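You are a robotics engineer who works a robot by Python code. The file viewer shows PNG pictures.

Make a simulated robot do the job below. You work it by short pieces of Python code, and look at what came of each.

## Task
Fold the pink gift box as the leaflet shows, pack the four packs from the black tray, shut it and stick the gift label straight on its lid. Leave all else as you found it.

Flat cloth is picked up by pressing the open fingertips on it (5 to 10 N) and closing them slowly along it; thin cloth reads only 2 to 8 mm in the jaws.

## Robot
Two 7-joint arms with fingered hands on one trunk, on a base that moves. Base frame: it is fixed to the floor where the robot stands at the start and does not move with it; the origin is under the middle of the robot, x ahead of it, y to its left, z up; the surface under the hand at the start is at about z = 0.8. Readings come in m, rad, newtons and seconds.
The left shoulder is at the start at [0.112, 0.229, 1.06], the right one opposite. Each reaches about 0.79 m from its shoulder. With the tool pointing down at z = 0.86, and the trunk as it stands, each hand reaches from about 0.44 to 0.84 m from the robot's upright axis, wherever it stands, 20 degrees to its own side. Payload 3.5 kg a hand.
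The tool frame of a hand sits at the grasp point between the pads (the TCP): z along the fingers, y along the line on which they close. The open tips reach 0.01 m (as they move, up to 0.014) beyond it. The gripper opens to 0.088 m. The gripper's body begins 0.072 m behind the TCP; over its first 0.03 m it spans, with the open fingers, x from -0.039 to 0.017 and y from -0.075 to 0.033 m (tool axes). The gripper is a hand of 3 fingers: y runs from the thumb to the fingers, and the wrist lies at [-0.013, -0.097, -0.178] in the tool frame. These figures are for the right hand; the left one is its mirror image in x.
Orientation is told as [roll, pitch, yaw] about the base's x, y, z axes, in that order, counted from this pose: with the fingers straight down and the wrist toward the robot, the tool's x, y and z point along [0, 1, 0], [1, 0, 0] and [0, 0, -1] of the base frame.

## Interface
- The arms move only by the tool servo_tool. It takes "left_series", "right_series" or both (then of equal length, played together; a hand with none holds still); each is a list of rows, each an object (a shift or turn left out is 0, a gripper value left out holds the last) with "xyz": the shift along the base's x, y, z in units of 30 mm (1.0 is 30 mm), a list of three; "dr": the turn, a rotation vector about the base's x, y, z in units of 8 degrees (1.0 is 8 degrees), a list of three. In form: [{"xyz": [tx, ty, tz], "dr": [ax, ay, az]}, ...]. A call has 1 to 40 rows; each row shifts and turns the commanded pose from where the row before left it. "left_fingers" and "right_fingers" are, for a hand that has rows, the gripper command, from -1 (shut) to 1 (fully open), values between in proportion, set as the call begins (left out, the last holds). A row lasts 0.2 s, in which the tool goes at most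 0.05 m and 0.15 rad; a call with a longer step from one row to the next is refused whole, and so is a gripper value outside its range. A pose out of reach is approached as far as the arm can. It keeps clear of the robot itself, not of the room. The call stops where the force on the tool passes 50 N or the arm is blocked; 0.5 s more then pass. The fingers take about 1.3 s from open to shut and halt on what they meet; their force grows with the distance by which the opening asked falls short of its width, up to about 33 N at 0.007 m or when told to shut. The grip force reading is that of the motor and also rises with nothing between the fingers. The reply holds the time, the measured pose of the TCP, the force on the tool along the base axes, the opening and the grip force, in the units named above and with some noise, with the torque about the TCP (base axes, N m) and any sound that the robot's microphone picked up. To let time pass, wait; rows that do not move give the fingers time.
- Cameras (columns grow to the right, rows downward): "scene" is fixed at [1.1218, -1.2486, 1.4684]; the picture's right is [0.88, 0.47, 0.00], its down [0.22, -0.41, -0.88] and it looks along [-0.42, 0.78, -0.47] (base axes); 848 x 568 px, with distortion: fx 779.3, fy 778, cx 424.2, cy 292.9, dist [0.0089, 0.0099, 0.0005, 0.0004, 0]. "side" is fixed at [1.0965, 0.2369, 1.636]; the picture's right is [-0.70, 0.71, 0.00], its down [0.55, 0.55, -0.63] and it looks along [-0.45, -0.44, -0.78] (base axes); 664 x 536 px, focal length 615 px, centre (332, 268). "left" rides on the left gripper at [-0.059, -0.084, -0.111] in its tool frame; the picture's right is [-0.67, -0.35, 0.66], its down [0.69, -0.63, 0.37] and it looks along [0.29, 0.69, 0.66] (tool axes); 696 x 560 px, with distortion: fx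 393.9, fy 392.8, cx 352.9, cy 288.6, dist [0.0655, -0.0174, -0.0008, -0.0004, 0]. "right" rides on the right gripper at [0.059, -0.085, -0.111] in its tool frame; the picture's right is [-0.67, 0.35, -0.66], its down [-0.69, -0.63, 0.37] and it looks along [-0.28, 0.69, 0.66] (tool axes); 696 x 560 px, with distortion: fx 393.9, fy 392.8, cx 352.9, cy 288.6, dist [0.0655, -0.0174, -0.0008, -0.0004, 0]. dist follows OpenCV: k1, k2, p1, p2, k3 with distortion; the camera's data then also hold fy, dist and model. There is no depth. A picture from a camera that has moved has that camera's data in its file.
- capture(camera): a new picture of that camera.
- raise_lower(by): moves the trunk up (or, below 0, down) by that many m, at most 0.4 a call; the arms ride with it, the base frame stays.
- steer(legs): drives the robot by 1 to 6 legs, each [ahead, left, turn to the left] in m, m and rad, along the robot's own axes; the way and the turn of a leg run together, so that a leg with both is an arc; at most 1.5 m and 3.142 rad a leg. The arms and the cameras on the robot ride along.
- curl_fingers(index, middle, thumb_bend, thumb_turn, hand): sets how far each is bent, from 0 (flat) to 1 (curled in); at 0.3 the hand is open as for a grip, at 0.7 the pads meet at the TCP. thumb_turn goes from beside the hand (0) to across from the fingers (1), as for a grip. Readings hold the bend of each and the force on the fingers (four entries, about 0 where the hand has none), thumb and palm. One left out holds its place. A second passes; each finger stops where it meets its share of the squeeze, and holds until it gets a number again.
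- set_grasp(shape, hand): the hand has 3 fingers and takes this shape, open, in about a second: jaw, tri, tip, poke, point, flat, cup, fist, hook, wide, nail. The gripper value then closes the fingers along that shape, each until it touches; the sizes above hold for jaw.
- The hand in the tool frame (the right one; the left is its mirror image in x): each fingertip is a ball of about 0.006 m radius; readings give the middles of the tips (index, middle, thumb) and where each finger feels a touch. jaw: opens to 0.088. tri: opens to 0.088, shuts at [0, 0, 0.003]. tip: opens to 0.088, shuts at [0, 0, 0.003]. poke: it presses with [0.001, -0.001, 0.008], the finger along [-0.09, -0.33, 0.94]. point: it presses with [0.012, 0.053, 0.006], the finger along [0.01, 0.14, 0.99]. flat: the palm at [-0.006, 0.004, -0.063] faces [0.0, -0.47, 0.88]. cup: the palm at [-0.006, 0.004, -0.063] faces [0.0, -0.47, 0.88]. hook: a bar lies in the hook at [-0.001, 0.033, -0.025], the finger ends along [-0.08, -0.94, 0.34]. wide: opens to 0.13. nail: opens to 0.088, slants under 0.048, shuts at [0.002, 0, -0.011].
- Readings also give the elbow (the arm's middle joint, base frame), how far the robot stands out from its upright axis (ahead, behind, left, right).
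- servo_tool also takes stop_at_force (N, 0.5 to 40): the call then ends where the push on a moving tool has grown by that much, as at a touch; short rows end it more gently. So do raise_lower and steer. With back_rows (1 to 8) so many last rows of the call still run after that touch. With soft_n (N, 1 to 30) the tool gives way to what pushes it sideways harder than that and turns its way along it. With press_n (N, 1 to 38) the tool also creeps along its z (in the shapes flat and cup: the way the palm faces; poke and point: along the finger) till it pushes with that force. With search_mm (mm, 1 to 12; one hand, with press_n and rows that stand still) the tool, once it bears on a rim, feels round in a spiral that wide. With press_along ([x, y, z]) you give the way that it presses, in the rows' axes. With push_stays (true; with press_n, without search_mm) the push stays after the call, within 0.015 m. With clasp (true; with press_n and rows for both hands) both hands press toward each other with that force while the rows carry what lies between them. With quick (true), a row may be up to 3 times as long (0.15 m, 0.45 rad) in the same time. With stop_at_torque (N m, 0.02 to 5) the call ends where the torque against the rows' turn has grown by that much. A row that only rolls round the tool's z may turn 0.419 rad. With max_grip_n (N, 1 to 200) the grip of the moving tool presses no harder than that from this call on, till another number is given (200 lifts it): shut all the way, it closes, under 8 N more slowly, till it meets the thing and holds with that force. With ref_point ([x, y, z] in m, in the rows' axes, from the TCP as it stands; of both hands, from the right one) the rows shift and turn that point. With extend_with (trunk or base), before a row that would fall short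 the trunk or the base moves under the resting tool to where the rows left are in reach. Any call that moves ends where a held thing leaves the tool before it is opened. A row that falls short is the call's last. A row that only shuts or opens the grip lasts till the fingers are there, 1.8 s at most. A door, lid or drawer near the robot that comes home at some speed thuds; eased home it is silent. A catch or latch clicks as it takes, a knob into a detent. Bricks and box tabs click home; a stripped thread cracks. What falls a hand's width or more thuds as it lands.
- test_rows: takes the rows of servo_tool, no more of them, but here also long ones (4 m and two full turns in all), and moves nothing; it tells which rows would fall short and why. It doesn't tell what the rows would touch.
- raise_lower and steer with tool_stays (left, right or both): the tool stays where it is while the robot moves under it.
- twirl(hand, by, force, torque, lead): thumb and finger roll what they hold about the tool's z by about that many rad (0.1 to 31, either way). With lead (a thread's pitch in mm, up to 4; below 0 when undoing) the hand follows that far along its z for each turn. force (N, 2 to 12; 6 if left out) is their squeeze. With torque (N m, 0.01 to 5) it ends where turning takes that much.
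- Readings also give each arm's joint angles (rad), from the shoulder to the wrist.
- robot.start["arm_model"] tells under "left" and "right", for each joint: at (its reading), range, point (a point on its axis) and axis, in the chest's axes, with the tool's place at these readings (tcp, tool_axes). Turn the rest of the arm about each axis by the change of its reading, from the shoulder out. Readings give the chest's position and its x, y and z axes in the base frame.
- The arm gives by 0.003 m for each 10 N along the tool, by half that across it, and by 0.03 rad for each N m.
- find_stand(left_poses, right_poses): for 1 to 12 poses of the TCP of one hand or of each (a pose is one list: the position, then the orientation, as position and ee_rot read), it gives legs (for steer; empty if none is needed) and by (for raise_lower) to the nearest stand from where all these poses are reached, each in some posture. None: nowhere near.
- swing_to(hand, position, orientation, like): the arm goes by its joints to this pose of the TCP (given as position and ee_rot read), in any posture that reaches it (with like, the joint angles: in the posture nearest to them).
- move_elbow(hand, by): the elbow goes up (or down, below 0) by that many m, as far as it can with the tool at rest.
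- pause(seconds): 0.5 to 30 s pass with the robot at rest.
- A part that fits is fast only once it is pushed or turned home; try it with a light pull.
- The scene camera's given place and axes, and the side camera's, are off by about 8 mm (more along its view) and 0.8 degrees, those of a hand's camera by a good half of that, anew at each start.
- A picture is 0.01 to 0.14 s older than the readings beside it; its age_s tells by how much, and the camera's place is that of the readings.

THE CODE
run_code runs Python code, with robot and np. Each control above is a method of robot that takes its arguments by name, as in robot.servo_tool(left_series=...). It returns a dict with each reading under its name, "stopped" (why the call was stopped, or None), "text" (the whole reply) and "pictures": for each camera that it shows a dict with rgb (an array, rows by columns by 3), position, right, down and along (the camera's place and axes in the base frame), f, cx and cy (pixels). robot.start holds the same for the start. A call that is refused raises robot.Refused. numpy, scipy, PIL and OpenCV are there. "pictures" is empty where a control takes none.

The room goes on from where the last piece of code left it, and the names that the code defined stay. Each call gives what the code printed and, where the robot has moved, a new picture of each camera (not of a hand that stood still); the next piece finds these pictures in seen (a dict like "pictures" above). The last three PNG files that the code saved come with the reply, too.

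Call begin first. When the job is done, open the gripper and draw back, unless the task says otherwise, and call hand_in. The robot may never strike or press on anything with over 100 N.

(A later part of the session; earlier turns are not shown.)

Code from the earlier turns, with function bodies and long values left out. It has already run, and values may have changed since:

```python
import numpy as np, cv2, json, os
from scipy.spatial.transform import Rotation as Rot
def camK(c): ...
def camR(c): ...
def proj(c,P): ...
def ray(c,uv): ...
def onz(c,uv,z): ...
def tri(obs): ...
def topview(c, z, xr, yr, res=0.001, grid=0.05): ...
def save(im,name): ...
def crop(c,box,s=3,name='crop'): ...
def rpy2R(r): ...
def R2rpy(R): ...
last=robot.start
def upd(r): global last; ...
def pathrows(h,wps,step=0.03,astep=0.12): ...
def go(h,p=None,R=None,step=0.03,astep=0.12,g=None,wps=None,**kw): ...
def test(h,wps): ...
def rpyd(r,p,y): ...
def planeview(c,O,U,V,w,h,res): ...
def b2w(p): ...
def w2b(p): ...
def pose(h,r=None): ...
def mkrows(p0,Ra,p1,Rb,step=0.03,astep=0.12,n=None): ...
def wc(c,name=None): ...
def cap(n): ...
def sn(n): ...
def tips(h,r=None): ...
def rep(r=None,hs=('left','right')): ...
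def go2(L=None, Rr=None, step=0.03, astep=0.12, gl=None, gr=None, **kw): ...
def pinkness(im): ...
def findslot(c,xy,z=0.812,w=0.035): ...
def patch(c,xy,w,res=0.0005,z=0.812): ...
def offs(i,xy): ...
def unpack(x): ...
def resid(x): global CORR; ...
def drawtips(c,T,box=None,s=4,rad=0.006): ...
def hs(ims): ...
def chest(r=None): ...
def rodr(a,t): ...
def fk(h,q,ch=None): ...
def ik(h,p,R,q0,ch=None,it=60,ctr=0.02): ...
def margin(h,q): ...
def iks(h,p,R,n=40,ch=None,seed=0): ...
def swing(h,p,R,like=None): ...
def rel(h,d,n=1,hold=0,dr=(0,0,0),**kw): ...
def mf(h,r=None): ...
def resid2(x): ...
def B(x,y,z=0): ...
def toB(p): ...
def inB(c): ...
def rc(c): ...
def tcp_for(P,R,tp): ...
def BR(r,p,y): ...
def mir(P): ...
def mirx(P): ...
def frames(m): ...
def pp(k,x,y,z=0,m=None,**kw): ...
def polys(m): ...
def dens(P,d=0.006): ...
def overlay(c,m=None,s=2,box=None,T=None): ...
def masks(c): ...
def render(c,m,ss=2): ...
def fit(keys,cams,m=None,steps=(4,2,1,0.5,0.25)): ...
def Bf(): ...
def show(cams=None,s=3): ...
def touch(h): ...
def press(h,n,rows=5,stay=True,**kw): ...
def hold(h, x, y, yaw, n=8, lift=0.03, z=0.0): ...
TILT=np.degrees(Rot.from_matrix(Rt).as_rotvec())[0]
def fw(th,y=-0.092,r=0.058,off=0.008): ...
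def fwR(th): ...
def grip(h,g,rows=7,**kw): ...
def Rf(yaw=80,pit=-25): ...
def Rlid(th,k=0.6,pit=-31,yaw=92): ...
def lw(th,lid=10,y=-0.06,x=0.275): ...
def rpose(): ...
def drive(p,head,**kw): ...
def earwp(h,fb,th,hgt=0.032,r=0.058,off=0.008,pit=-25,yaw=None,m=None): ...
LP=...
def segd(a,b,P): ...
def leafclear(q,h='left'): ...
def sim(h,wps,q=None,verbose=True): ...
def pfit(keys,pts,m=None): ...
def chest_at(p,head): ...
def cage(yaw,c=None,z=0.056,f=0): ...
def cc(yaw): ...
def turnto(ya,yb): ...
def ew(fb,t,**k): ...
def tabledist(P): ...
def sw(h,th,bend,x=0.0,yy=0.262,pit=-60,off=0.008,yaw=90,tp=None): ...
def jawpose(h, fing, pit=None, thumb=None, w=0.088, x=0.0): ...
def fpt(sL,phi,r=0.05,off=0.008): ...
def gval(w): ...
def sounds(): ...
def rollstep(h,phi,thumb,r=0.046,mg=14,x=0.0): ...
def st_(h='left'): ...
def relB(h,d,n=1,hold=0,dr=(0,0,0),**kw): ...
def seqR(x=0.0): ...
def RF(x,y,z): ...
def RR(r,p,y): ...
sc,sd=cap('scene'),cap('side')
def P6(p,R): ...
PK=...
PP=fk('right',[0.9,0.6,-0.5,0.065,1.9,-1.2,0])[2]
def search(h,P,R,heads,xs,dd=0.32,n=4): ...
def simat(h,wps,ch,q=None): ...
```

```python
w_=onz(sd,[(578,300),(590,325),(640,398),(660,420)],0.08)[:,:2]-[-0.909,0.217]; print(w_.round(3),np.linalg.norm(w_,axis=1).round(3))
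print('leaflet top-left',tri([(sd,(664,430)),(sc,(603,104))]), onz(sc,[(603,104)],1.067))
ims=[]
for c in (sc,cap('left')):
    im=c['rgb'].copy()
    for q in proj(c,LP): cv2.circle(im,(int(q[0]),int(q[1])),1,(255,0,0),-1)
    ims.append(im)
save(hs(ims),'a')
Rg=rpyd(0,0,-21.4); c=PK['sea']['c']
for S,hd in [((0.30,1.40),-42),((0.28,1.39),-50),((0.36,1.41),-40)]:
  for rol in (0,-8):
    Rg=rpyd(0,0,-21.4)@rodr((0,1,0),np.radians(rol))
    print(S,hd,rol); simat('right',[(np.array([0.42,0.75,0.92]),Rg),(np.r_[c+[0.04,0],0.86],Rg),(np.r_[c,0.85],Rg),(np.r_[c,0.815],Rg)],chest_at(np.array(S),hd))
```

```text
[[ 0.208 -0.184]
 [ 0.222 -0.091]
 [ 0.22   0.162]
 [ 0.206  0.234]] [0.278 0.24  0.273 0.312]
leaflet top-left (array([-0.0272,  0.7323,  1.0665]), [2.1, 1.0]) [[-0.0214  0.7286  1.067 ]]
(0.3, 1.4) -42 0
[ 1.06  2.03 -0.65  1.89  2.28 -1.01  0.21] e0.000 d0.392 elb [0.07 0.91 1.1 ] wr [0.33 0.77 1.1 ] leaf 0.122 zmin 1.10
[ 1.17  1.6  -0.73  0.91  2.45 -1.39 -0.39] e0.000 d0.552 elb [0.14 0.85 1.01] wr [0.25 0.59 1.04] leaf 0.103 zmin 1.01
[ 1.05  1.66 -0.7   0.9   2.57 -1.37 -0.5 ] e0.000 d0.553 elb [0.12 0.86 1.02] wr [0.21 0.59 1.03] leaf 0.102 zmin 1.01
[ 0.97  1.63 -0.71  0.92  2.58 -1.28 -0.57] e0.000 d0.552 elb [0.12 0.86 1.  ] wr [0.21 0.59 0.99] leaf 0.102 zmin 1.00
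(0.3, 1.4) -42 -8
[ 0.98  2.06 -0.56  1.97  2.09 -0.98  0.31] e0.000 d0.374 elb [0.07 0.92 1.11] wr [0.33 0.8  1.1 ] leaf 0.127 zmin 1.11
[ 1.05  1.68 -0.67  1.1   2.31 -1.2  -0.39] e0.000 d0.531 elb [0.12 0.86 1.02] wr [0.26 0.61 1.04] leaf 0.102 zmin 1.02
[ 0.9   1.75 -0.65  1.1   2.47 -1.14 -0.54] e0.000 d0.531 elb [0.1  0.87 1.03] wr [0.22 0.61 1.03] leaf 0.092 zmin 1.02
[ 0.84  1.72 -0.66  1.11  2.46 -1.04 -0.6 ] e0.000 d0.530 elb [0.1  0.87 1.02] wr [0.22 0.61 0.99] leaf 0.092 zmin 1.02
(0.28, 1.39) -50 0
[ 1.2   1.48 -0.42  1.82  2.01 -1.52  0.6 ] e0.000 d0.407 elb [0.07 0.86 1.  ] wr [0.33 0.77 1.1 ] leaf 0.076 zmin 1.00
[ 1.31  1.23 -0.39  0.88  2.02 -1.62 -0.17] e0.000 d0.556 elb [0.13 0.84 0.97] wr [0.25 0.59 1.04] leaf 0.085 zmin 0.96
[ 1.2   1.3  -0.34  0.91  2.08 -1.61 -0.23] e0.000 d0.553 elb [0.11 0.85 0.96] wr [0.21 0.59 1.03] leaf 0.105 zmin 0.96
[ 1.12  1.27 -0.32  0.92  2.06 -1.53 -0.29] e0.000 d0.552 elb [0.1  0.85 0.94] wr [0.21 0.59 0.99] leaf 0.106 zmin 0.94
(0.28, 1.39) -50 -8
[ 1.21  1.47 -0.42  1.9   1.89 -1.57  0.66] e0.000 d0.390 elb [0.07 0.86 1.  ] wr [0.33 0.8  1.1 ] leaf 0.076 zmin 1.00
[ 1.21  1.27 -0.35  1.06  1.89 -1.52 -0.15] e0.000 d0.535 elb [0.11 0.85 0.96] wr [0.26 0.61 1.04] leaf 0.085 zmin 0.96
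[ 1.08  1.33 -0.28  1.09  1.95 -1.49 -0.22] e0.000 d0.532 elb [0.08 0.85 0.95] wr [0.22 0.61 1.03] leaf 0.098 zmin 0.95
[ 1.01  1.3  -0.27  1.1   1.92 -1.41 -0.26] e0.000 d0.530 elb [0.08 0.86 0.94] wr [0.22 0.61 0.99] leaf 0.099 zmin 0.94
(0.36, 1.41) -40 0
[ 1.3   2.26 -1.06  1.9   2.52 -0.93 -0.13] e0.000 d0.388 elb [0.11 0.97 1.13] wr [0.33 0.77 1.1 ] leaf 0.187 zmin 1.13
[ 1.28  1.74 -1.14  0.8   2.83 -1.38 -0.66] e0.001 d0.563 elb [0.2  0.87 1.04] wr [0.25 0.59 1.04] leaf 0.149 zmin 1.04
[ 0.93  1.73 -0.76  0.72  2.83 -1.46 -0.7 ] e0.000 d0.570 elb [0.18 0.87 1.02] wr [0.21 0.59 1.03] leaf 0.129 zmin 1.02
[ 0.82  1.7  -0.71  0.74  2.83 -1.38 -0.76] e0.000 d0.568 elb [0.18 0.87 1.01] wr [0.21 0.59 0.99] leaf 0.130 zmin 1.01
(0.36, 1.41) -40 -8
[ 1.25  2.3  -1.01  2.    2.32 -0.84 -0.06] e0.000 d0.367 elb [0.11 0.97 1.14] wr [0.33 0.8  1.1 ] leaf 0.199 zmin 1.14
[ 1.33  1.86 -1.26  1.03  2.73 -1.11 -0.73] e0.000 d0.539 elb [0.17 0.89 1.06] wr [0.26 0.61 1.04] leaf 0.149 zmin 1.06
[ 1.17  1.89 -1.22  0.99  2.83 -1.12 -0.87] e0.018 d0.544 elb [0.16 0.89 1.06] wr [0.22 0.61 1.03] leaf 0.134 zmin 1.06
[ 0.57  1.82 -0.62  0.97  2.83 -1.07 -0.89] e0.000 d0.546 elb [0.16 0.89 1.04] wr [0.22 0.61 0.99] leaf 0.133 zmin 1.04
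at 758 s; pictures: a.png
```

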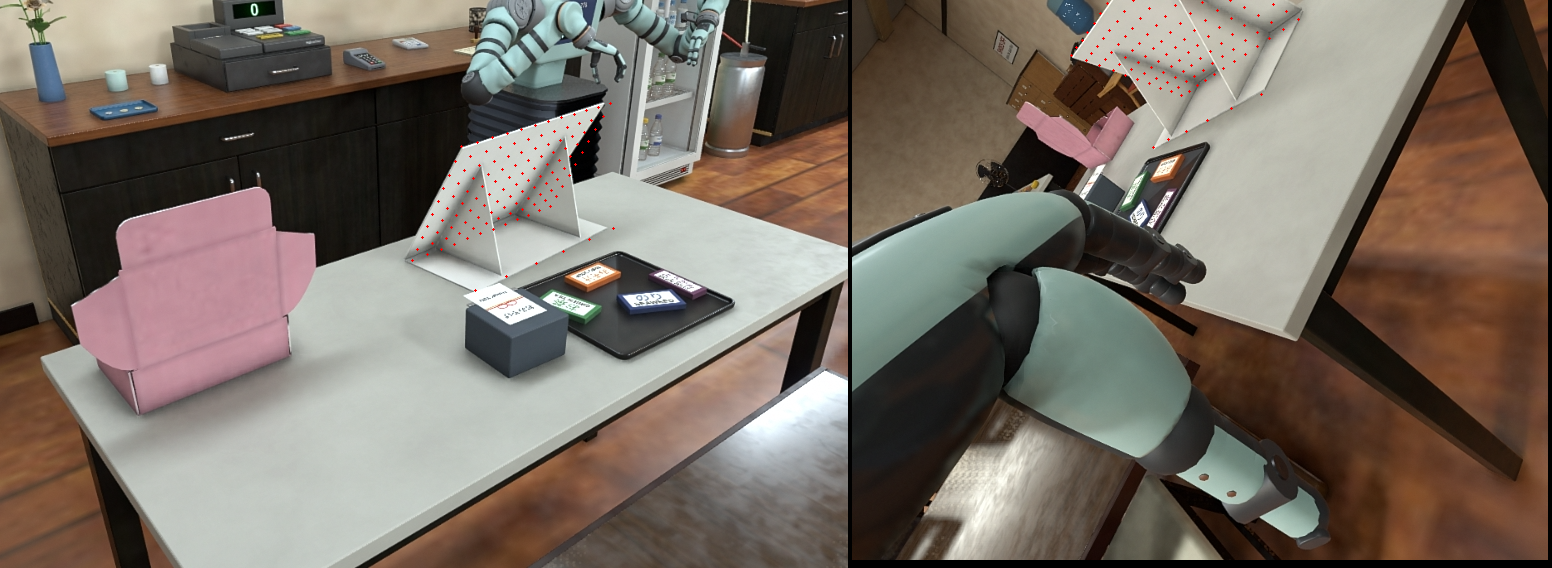

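```python
drive((0.29,1.53),-48)
drive((0.285,1.405),-48)
h='right'; c=PK['sea']['c']; Rg=rpyd(0,0,-21.4)@rodr((1,0,0),np.radians(TILT))
wp=[(np.array([0.42,0.75,0.92]),Rg),(np.r_[c+[0.03,0.02],0.87],Rg),(np.r_[c,0.86],Rg)]
simat(h,wp,chest())
if not last['stopped']:
    for w in wp:
        go(h,*w,g=gval(0.078),max_grip_n=20); print(last['stopped'],b2w(last['right_elbow']).round(2),'leaf %.3f'%leafclear(np.array(last['right_joint angles']),h))
rep(hs=(h,))
```

```text
robot (array([0.2924, 1.5337]), np.float64(-47.6460909728864)) None
robot (array([0.2873, 1.4048]), np.float64(-47.87527409093873)) None
[ 1.1   1.61 -0.4   1.82  2.05 -1.38  0.5 ] e0.000 d0.407 elb [0.06 0.88 1.02] wr [0.32 0.78 1.1 ] leaf 0.088 zmin 1.02
[ 1.16  1.39 -0.39  1.01  2.15 -1.54 -0.18] e0.000 d0.541 elb [0.11 0.86 0.98] wr [0.23 0.61 1.05] leaf 0.090 zmin 0.98
[ 1.19  1.37 -0.37  0.85  2.18 -1.59 -0.3 ] e0.000 d0.559 elb [0.12 0.86 0.97] wr [0.2  0.59 1.04] leaf 0.106 zmin 0.97
None [0.06 0.88 1.02] leaf 0.092
None [0.11 0.86 0.98] leaf 0.109
None [0.11 0.86 0.97] leaf 0.103
t 768.0 stopped None
right [0.3022 0.5626 0.8619] [ -0.1  -1.7 -21.5] F [ 0.5 -0.5 -0.2] w 0.0786 g 0.0 ff [0.0, 0.0, 0.1, 0.0, 0.0, 0.1] elb [0.11 0.86 0.97]
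  > right joints allow a turn about the tool's z of: [2.618, -0.175]
  > stops so far: 1
at 768 s; pictures: scene, right, left, side
```

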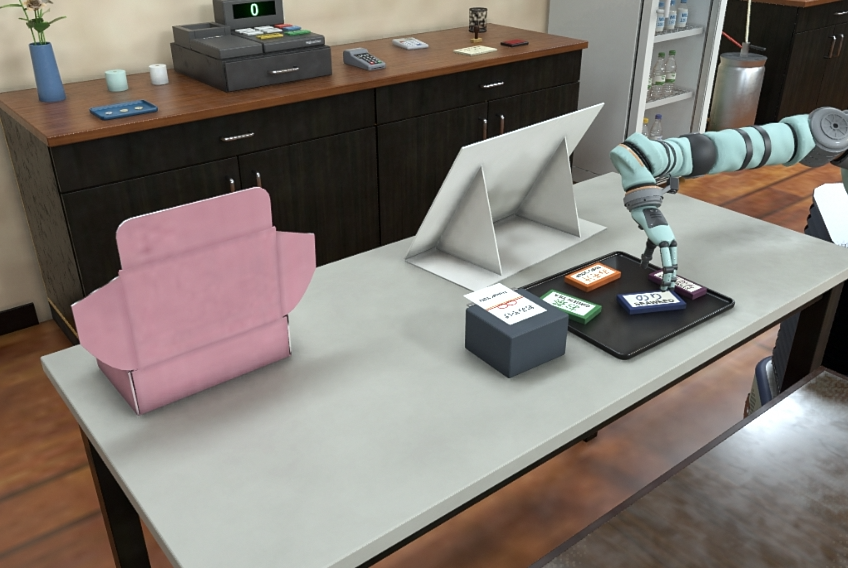

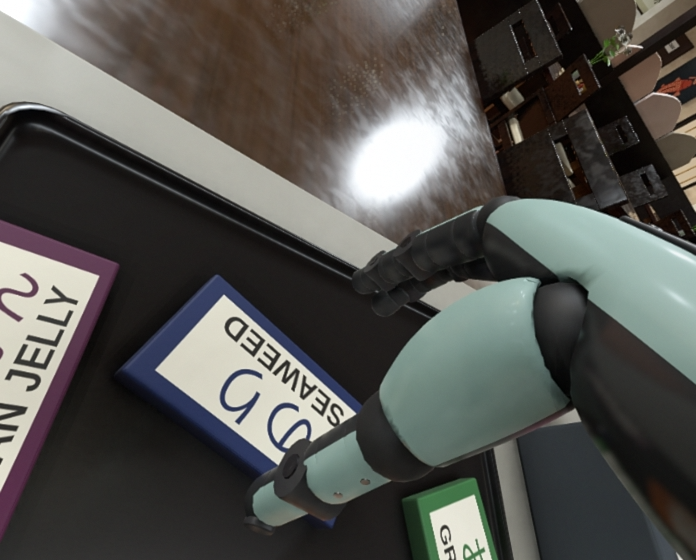

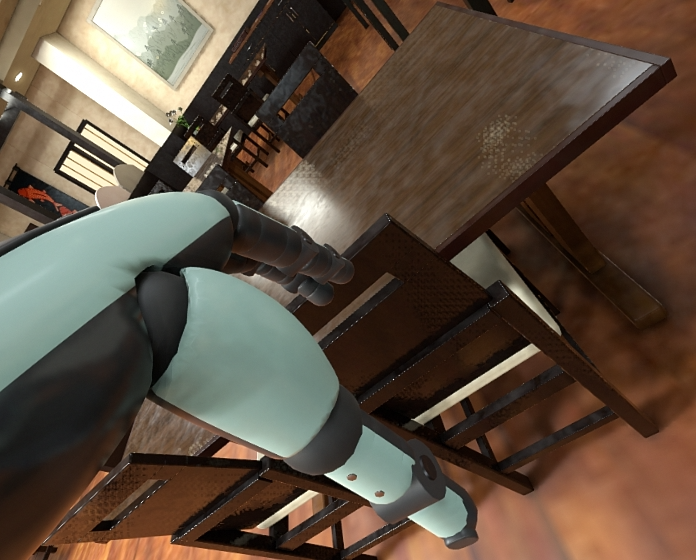

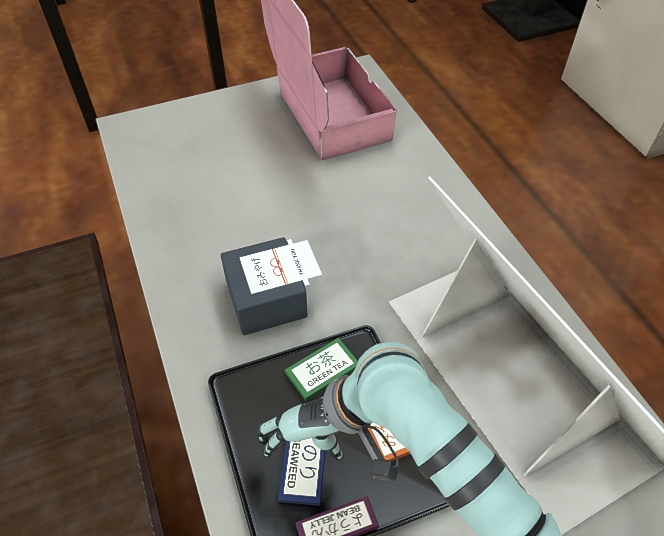

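```python
cr=sn('right'); print(onz(cr,[(217,274),(121,369),(119,265),(476,478),(419,497)],0.817).round(4))
def drawpk(c,k,z=0.817,im=None):
    d=PK[k]; a=np.radians(d['a']); u=np.array([np.cos(a),np.sin(a)]); v=np.array([-u[1],u[0]]); im=c['rgb'].copy() if im is None else im
    C=[d['c']+sx*u*d['L']/2+sy*v*d['W']/2 for sx,sy in[(1,1),(1,-1),(-1,-1),(-1,1),(1,1)]]
    P=np.vstack([np.linspace(C[i],C[i+1],30) for i in range(4)]); P=np.c_[P,np.full(len(P),z)]
    for q in proj(c,P[(P-c['position'])@c['along']>0.02]):
        if abs(q).max()<3000: cv2.circle(im,(int(q[0]),int(q[1])),1,(255,255,0),-1)
    return im
def drawall(c):
    im=None
    for k in PK: im=drawpk(c,k,im=im)
    return im
save(drawall(cr),'a')
go(h,np.r_[c,0.828],Rg,step=0.015)
rel(h,(0,0,-0.02),10,stop_at_force=2.5); print(last['stopped'],pose(h)[0],tips(h).round(4),last['right_finger forces'],mf(h).round(1))
```

```text
[[0.346  0.5975 0.817 ]
 [0.2958 0.6179 0.817 ]
 [0.3318 0.6317 0.817 ]
 [0.2917 0.4136 0.817 ]
 [0.2751 0.4667 0.817 ]]
stopped in row 10 (right hand): the force on the tool changed by as much as was asked; the commanded pose now lies on the row's line, as far along as the tool got [0.3022 0.5638 0.8126] [[0.3458 0.552  0.8098]
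 [0.3407 0.5386 0.8107]
 [0.2596 0.5802 0.8097]] [0.0, 0.0, 0.0, 0.0, 0.9, 0.0] [0.2 0.5 0.3]
at 772 s; pictures: scene, right, side, a.png
```

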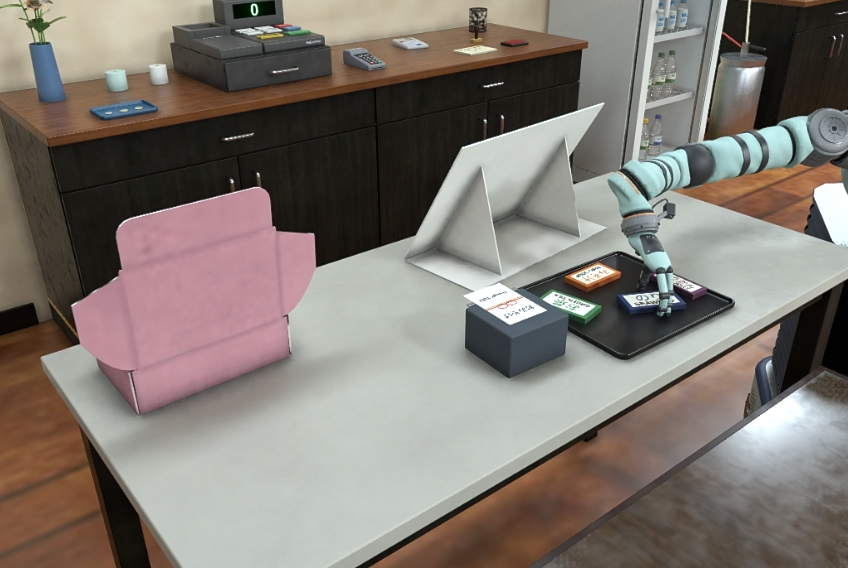

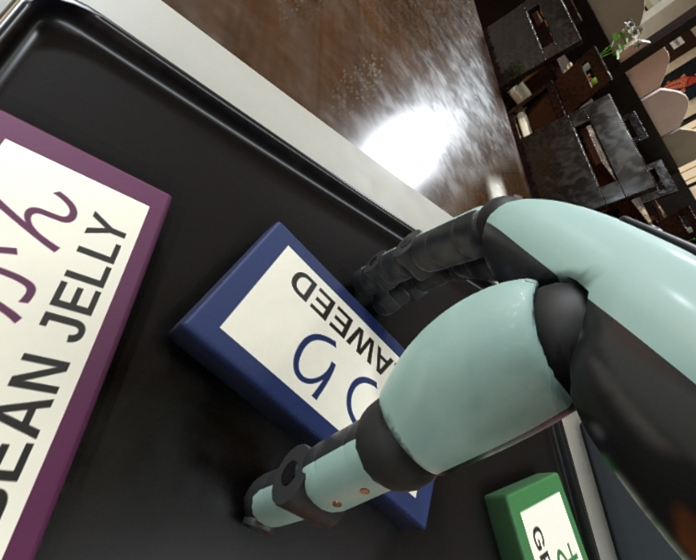

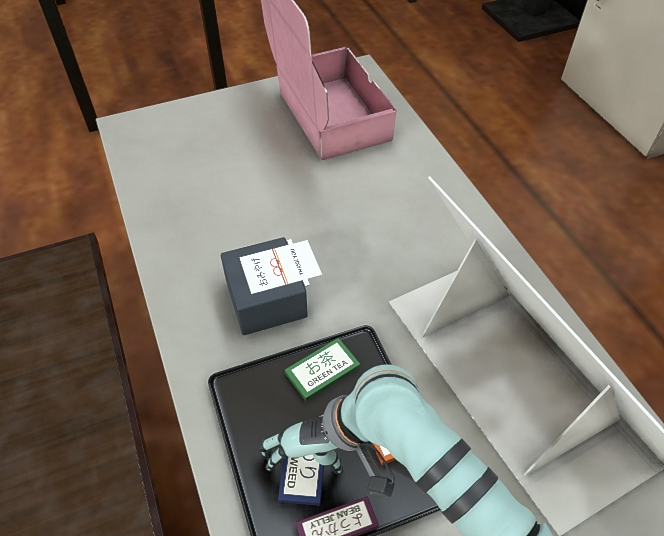

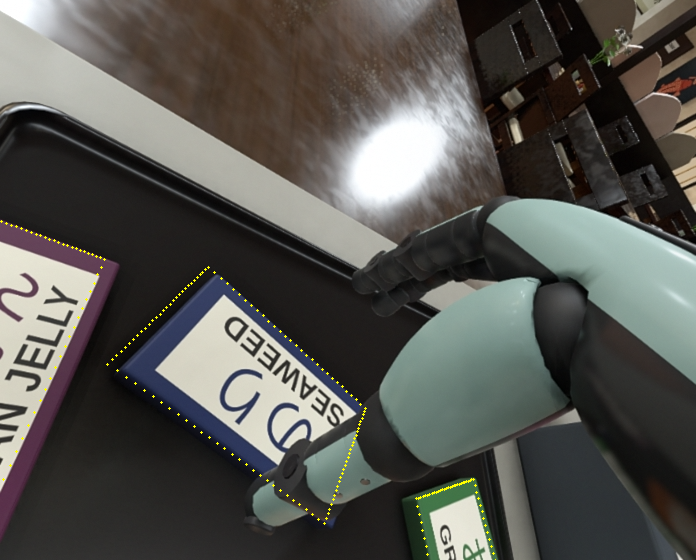

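```python
for k in PK: PK[k]['c']=PK[k]['c']+[-0.0005,-0.004]
c=PK['sea']['c']
go(h,np.r_[c,0.8142],Rg)
grip(h,-1,rows=7,max_grip_n=16); print(last['right_gripper_width'],last['right_finger forces'],mf(h).round(1),tips(h).round(4))
rel(h,(0,0,0.04),5,hold=3); print(last['stopped'],last['right_gripper_width'],last['right_finger forces'],mf(h).round(2),sounds())
```

```text
0.0476 [9.0, 6.4, 0.1, 0.0, 15.4, 0.1] [ 0.   0.1 -0.1] [[0.3333 0.5531 0.8111]
 [0.3283 0.5384 0.8109]
 [0.2727 0.5722 0.8101]]
None 0.0476 [9.1, 6.4, 0.0, 0.1, 15.4, 0.0] [ 0.03  0.01 -0.37] ['stops so far: 1']
at 776 s; pictures: scene, right, side
```

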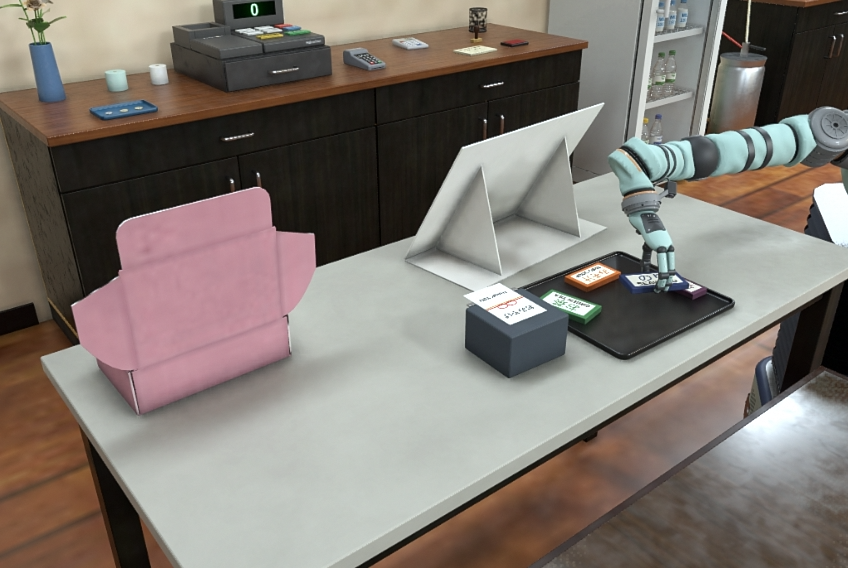

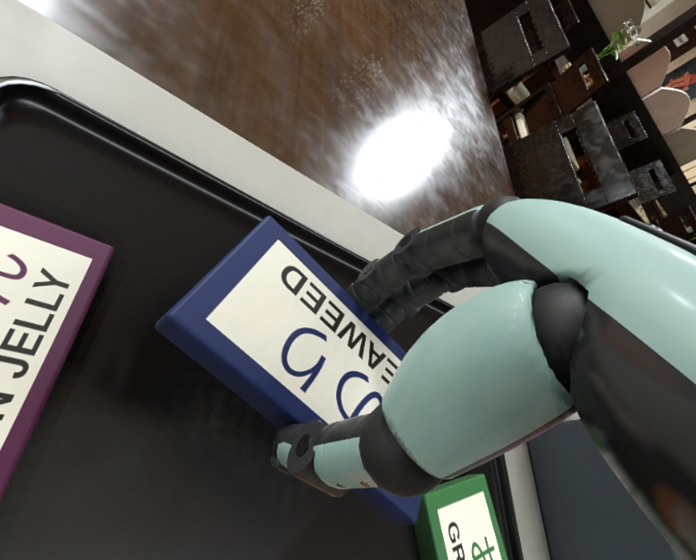

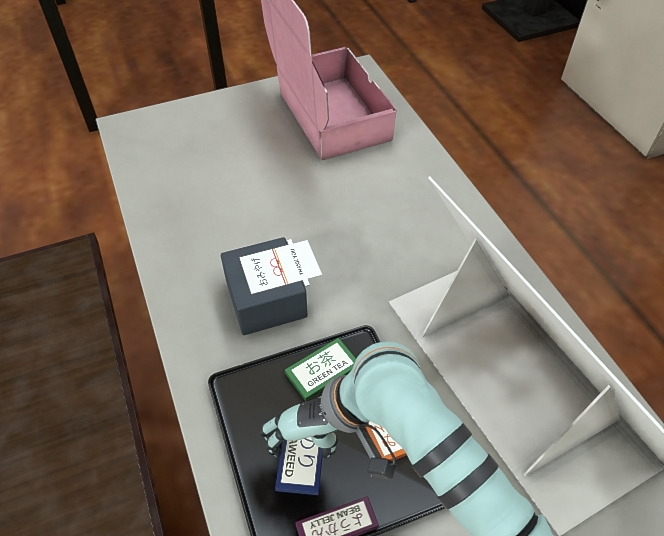

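```python
def sounds(): return [l for l in last['text'].split('\n') if l.startswith('heard') or 'left the tool' in l or 'slip' in l]
go(h,wps=[(np.r_[c+[0.03,0.02],0.88],Rg),(np.array([0.42,0.75,0.93]),Rg),(RF(0.46,-0.25,0.99),RR(0,0,25))]); print(last['stopped'],last['right_gripper_width'],sounds())
c=PK['miso']['c']
for S,hd in [((0.2,1.385),-140),((0.14,1.38),-135),((0.2,1.385),-150)]:
  for rol in (12,):
    Rg=rpyd(0,0,185.6)@rodr((1,0,0),np.radians(TILT))@rodr((0,1,0),np.radians(rol)); print(S,hd,rol,Rg[:,2].round(2))
    simat('left',[(np.array([0.2,0.8,0.92]),Rg),(np.r_[c+[0.01,0.03],0.87],Rg),(np.r_[c,0.85],Rg),(np.r_[c,0.815],Rg)],chest_at(np.array(S),hd))
```

```text
None 0.0478 []
(0.2, 1.385) -140 12 [-0.   -0.21 -0.98]
[ 1.91  2.54 -1.48  2.26  2.4  -1.1  -0.34] e0.020 d0.304 elb [0.51 1.01 1.08] wr [0.28 0.83 1.09] leaf 0.134 zmin 1.08
[ 1.98  1.93 -1.89  1.21  2.77 -1.11 -0.96] e0.000 d0.516 elb [0.4  0.87 1.07] wr [0.28 0.61 1.04] leaf 0.099 zmin 1.07
[ 1.42  1.79 -1.35  1.    2.83 -1.16 -1.01] e0.002 d0.543 elb [0.37 0.85 1.05] wr [0.27 0.58 1.02] leaf 0.076 zmin 1.05
[ 1.18  1.75 -1.16  1.    2.83 -1.1  -1.07] e0.000 d0.543 elb [0.37 0.84 1.03] wr [0.27 0.58 0.99] leaf 0.067 zmin 1.03
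(0.14, 1.38) -135 12 [-0.   -0.21 -0.98]
[ 1.96  2.54 -1.52  2.22  2.48 -1.17 -0.45] e0.026 d0.312 elb [0.49 1.03 1.07] wr [0.28 0.83 1.09] leaf 0.114 zmin 1.07
[ 2.01  1.9  -1.92  1.18  2.83 -1.16 -1.03] e0.002 d0.520 elb [0.37 0.88 1.07] wr [0.28 0.61 1.04] leaf 0.099 zmin 1.07
[ 1.34  1.75 -1.21  0.97  2.83 -1.25 -1.03] e0.000 d0.547 elb [0.35 0.85 1.04] wr [0.27 0.58 1.02] leaf 0.075 zmin 1.04
[ 1.18  1.72 -1.1   0.97  2.83 -1.17 -1.1 ] e0.000 d0.546 elb [0.35 0.85 1.03] wr [0.27 0.58 0.99] leaf 0.067 zmin 1.03
(0.2, 1.385) -150 12 [-0.   -0.21 -0.98]
[ 2.28  2.54 -1.58  2.28  2.39 -1.55 -0.17] e0.152 d0.297 elb [0.44 0.94 1.02] wr [0.19 0.84 1.12] leaf 0.116 zmin 1.01
[ 1.94  2.18 -1.9   1.19  2.82 -1.18 -1.03] e0.000 d0.519 elb [0.37 0.88 1.07] wr [0.28 0.61 1.04] leaf 0.087 zmin 1.05
[ 2.48  2.07 -2.44  0.95  2.83 -1.24 -1.08] e0.000 d0.548 elb [0.34 0.85 1.05] wr [0.27 0.58 1.02] leaf 0.075 zmin 1.05
[ 2.53  2.07 -2.54  0.98  2.83 -1.12 -1.2 ] e0.030 d0.545 elb [0.34 0.85 1.05] wr [0.27 0.58 1.01] leaf 0.062 zmin 1.05
at 780 s; pictures: scene, right, side
```

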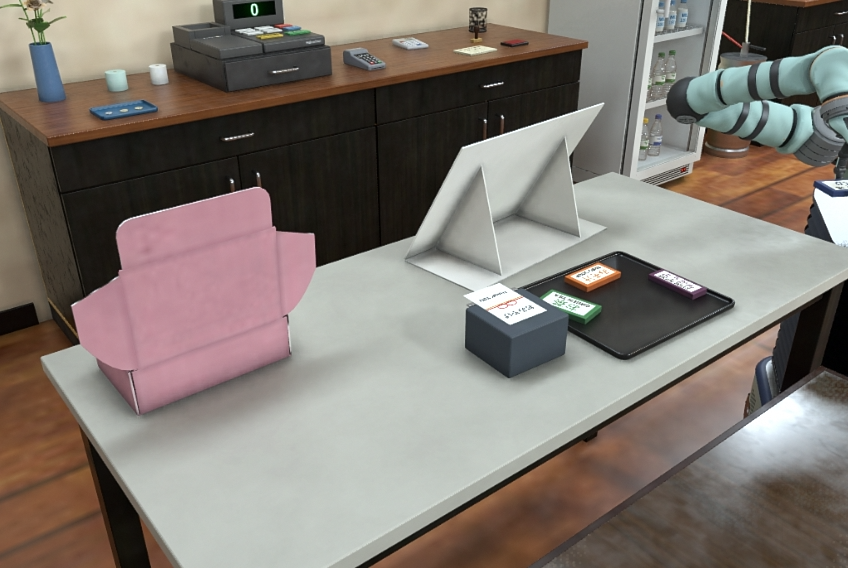

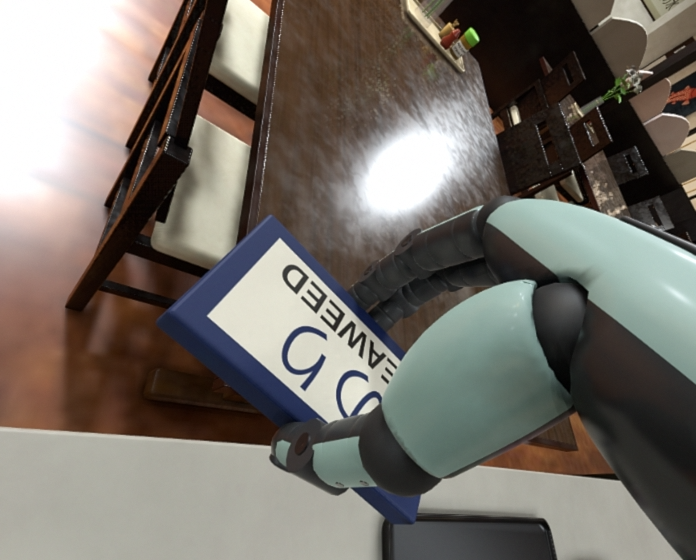

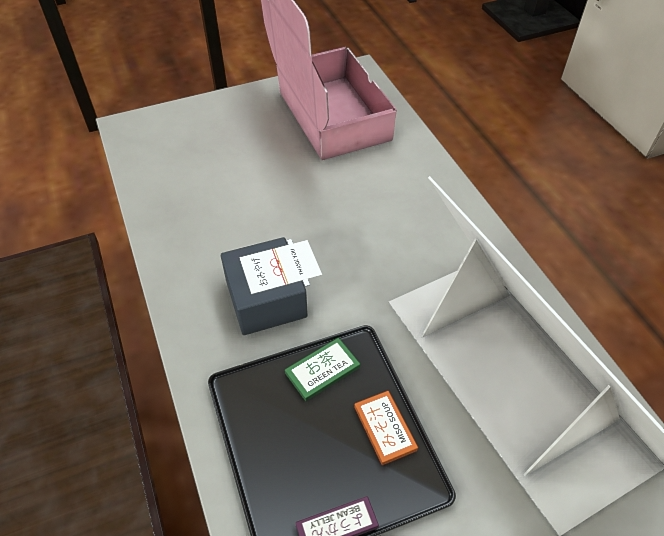

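```python
print(last['left_joint angles'], b2w(last['left_elbow']))
upd(robot.move_elbow(hand='left',by=-0.1)); print(last['left_joint angles'], b2w(last['left_elbow']))
for S,hd in [((0.19,1.38),-132),((0.14,1.375),-128)]:
  for rol in (7,):
    Rg=rpyd(0,0,185.6)@rodr((1,0,0),np.radians(TILT))@rodr((0,1,0),np.radians(rol)); print(S,hd,rol,Rg[:,2].round(2))
    simat('left',[(np.array([0.19,0.72,0.90]),Rg),(np.r_[c+[0.01,0.03],0.86],Rg),(np.r_[c,0.85],Rg),(np.r_[c,0.815],Rg)],chest_at(np.array(S),hd))
```

```text
[1.248, 2.286, -0.485, 2.374, 2.354, -0.82, 0.438] [0.7117 1.6619 1.1494]
[2.784, 2.084, -1.868, 2.414, 2.126, -1.271, 0.784] [0.7782 1.6486 1.064 ]
(0.19, 1.38) -132 7 [-0.01 -0.12 -0.99]
[ 2.71  2.2  -2.2   1.88  2.3  -1.29 -0.26] e0.000 d0.393 elb [0.5  0.93 1.03] wr [0.29 0.74 1.08] leaf 0.131 zmin 1.03
[ 1.85  1.69 -1.72  1.1   2.83 -1.2  -0.89] e0.002 d0.531 elb [0.4  0.85 1.06] wr [0.29 0.59 1.04] leaf 0.095 zmin 1.04
[ 1.67  1.54 -1.48  0.84  2.83 -1.32 -0.9 ] e0.000 d0.560 elb [0.36 0.83 1.04] wr [0.28 0.56 1.03] leaf 0.075 zmin 1.04
[ 1.56  1.52 -1.43  0.85  2.83 -1.25 -0.96] e0.000 d0.559 elb [0.36 0.83 1.02] wr [0.28 0.56 0.99] leaf 0.067 zmin 1.02
(0.14, 1.375) -128 7 [-0.01 -0.12 -0.99]
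[ 2.73  2.2  -2.21  1.86  2.36 -1.34 -0.34] e0.000 d0.397 elb [0.48 0.95 1.03] wr [0.29 0.74 1.08] leaf 0.122 zmin 1.02
[ 1.74  1.67 -1.57  1.07  2.83 -1.27 -0.91] e0.001 d0.534 elb [0.38 0.86 1.06] wr [0.29 0.59 1.04] leaf 0.095 zmin 1.04
[ 1.64  1.51 -1.41  0.81  2.83 -1.39 -0.92] e0.000 d0.562 elb [0.34 0.84 1.03] wr [0.28 0.56 1.03] leaf 0.075 zmin 1.03
[ 1.54  1.49 -1.37  0.82  2.83 -1.32 -0.99] e0.000 d0.561 elb [0.34 0.84 1.02] wr [0.28 0.56 0.99] leaf 0.067 zmin 1.02
at 782 s; pictures: scene, side
```

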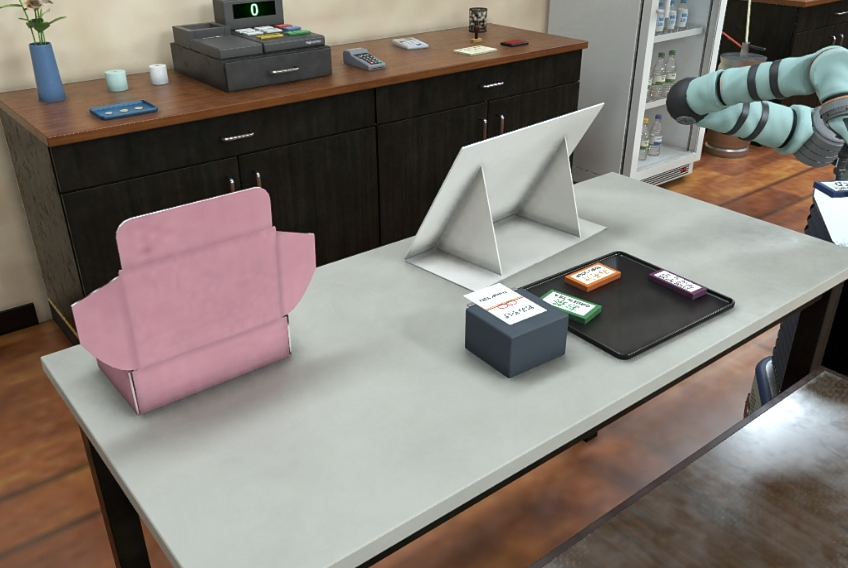

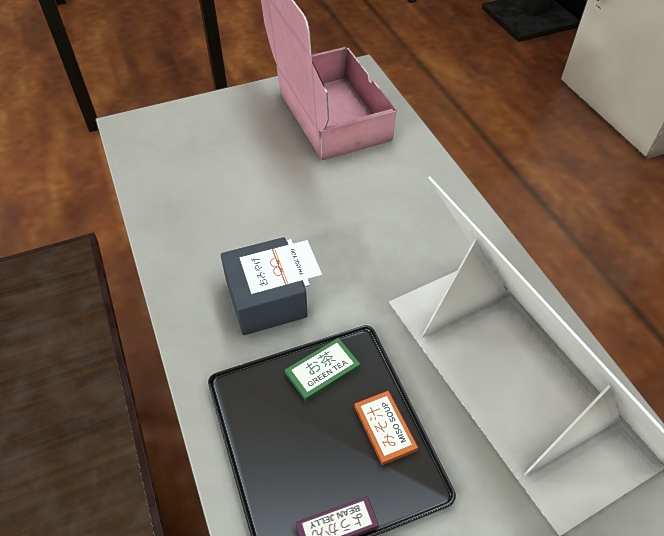

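```python
drive((0.25,1.62),-50)
drive((0.18,1.62),-132)
Rg=rpyd(0,0,185.6)@rodr((1,0,0),np.radians(TILT))@rodr((0,1,0),np.radians(7))
P=RF(0.45,0.47,0.92); print(P)
ch=chest_at(np.array([0.18,1.382]),-132)
qg,e=ik('left',np.r_[c,0.815],Rg,[1.3,1.3,-0.4,0.9,2.2,-1.6,-0.3],ch); print(qg.round(2),e,fk('left',qg,ch)[2][3])
q1=simat('left',[(np.r_[c,0.86],Rg),(P+[0,-0.238,0],Rg)],ch,qg)
swing('left',P,Rg,like=q1); print(last['left_joint angles']); rep()
```

```text
robot (array([0.2481, 1.6157]), np.float64(-50.167105271462034)) None
robot (array([0.1799, 1.6271]), np.float64(-131.2406332824735)) None
[0.2367 0.9789 0.92  ]
[ 1.07  1.34 -0.31  0.85  2.24 -1.59 -0.67] 0.00016331756216774785 [0.3602 0.832  0.9508]
[ 1.18  1.38 -0.34  0.83  2.26 -1.69 -0.59] e0.000 d0.561 elb [0.36 0.83 0.97] wr [0.28 0.56 1.04] leaf 0.068 zmin 0.95
[-0.22  1.45  1.02  1.87  2.39 -1.67 -0.07] e0.000 d0.395 elb [0.52 0.94 0.97] wr [0.34 0.76 1.1 ] leaf 0.096 zmin 0.97
[-0.187, 1.463, 0.983, 1.84, 2.402, -1.663, -0.089]
t 792.4 stopped None
left [0.2394 0.9786 0.9196] [   6.8   -1.6 -174.2] F [-0.9  0.1  0.1] w 0.0864 g 0.1 ff [0.0, 0.0, 0.0, 0.1, 0.0, 0.0] elb [0.52 1.19 0.97]
right [-0.3067  1.4352  0.9904] [  -0.2   -0.3 -105.6] F [-0.3  0.5 -0.2] w 0.0475 g 16.0 ff [8.9, 5.9, 0.0, 0.1, 14.9, 0.1] elb [-0.35  1.8   1.07]
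  > right_touch: [[0.0048, 0.0286, 0.003], [-0.01, 0.029, 0.003], [-0.0012, -0.0269, 0.0013]]
  > stops so far: 1
at 792 s; pictures: scene, right, left, side
```

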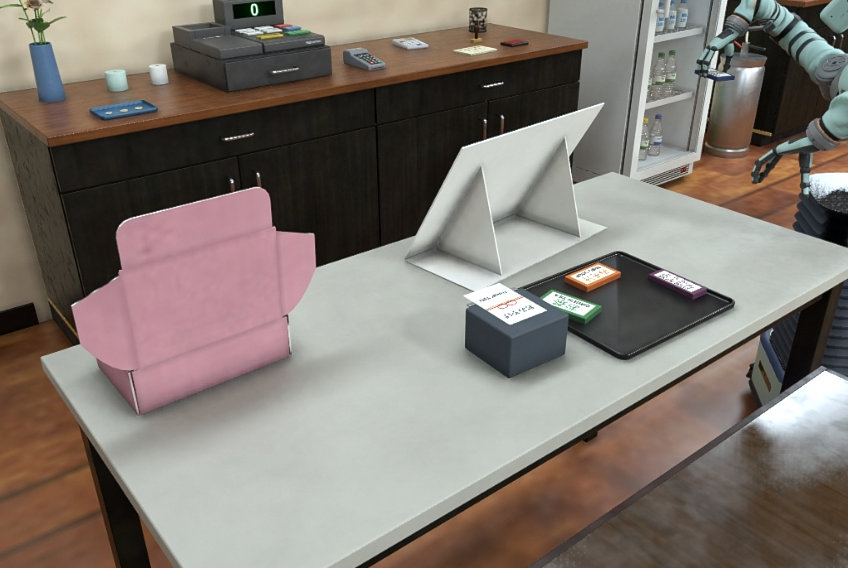

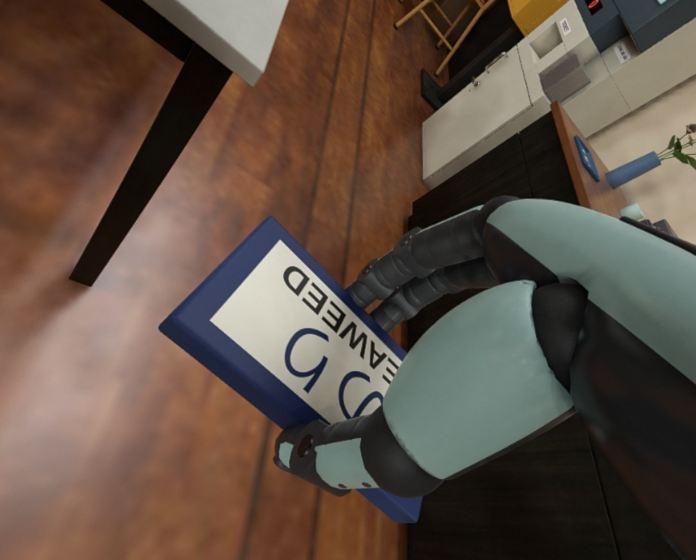

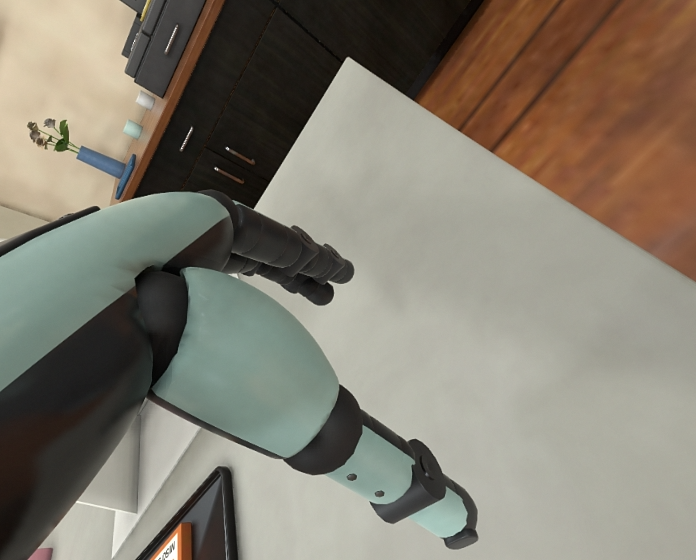

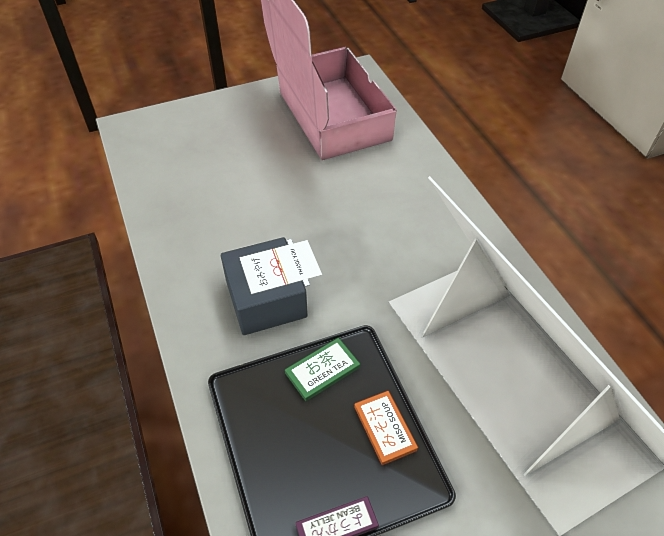

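```python
drive((0.18,1.382),-132)
h='left'
wp=[(np.r_[c+[0.02,0.03],0.87],Rg),(np.r_[c+[0.003,0],0.85],Rg)]
simat(h,wp,chest())
if not last['stopped']:
    go(h,wps=wp,g=gval(0.074),max_grip_n=20)
rep(hs=(h,))
cl=cap('left'); save(drawall(cl),'a')
tv=topview(cl,0.81,(0.1,0.26),(0.46,0.66),0.0002,0.02); save(tv,'b')
```

```text
robot (array([0.1798, 1.3775]), np.float64(-131.41252062101276)) None
[ 0.99  1.52 -0.33  1.04  2.39 -1.58 -0.56] e0.000 d0.538 elb [0.4  0.85 0.99] wr [0.3  0.59 1.05] leaf 0.108 zmin 0.98
[ 1.19  1.37 -0.4   0.79  2.29 -1.65 -0.64] e0.000 d0.564 elb [0.36 0.83 0.97] wr [0.28 0.56 1.03] leaf 0.078 zmin 0.97
t 797.6 stopped None
left [0.1789 0.5401 0.8495] [   7.    -1.2 -174.6] F [ 0.5  1.  -0.2] w 0.0753 g 0.0 ff [0.0, 0.0, 0.0, 0.0, 0.0, 0.1] elb [0.35 0.83 0.97]
  > right_touch: [[0.0043, 0.0289, 0.0032], [-0.0098, 0.0289, 0.0043], [-0.0011, -0.0259, 0.0019]]
  > left joints allow a turn about the tool's z of: [0.175, -2.793]
  > stops so far: 1
at 798 s; pictures: scene, right, left, side, a.png, b.png
```

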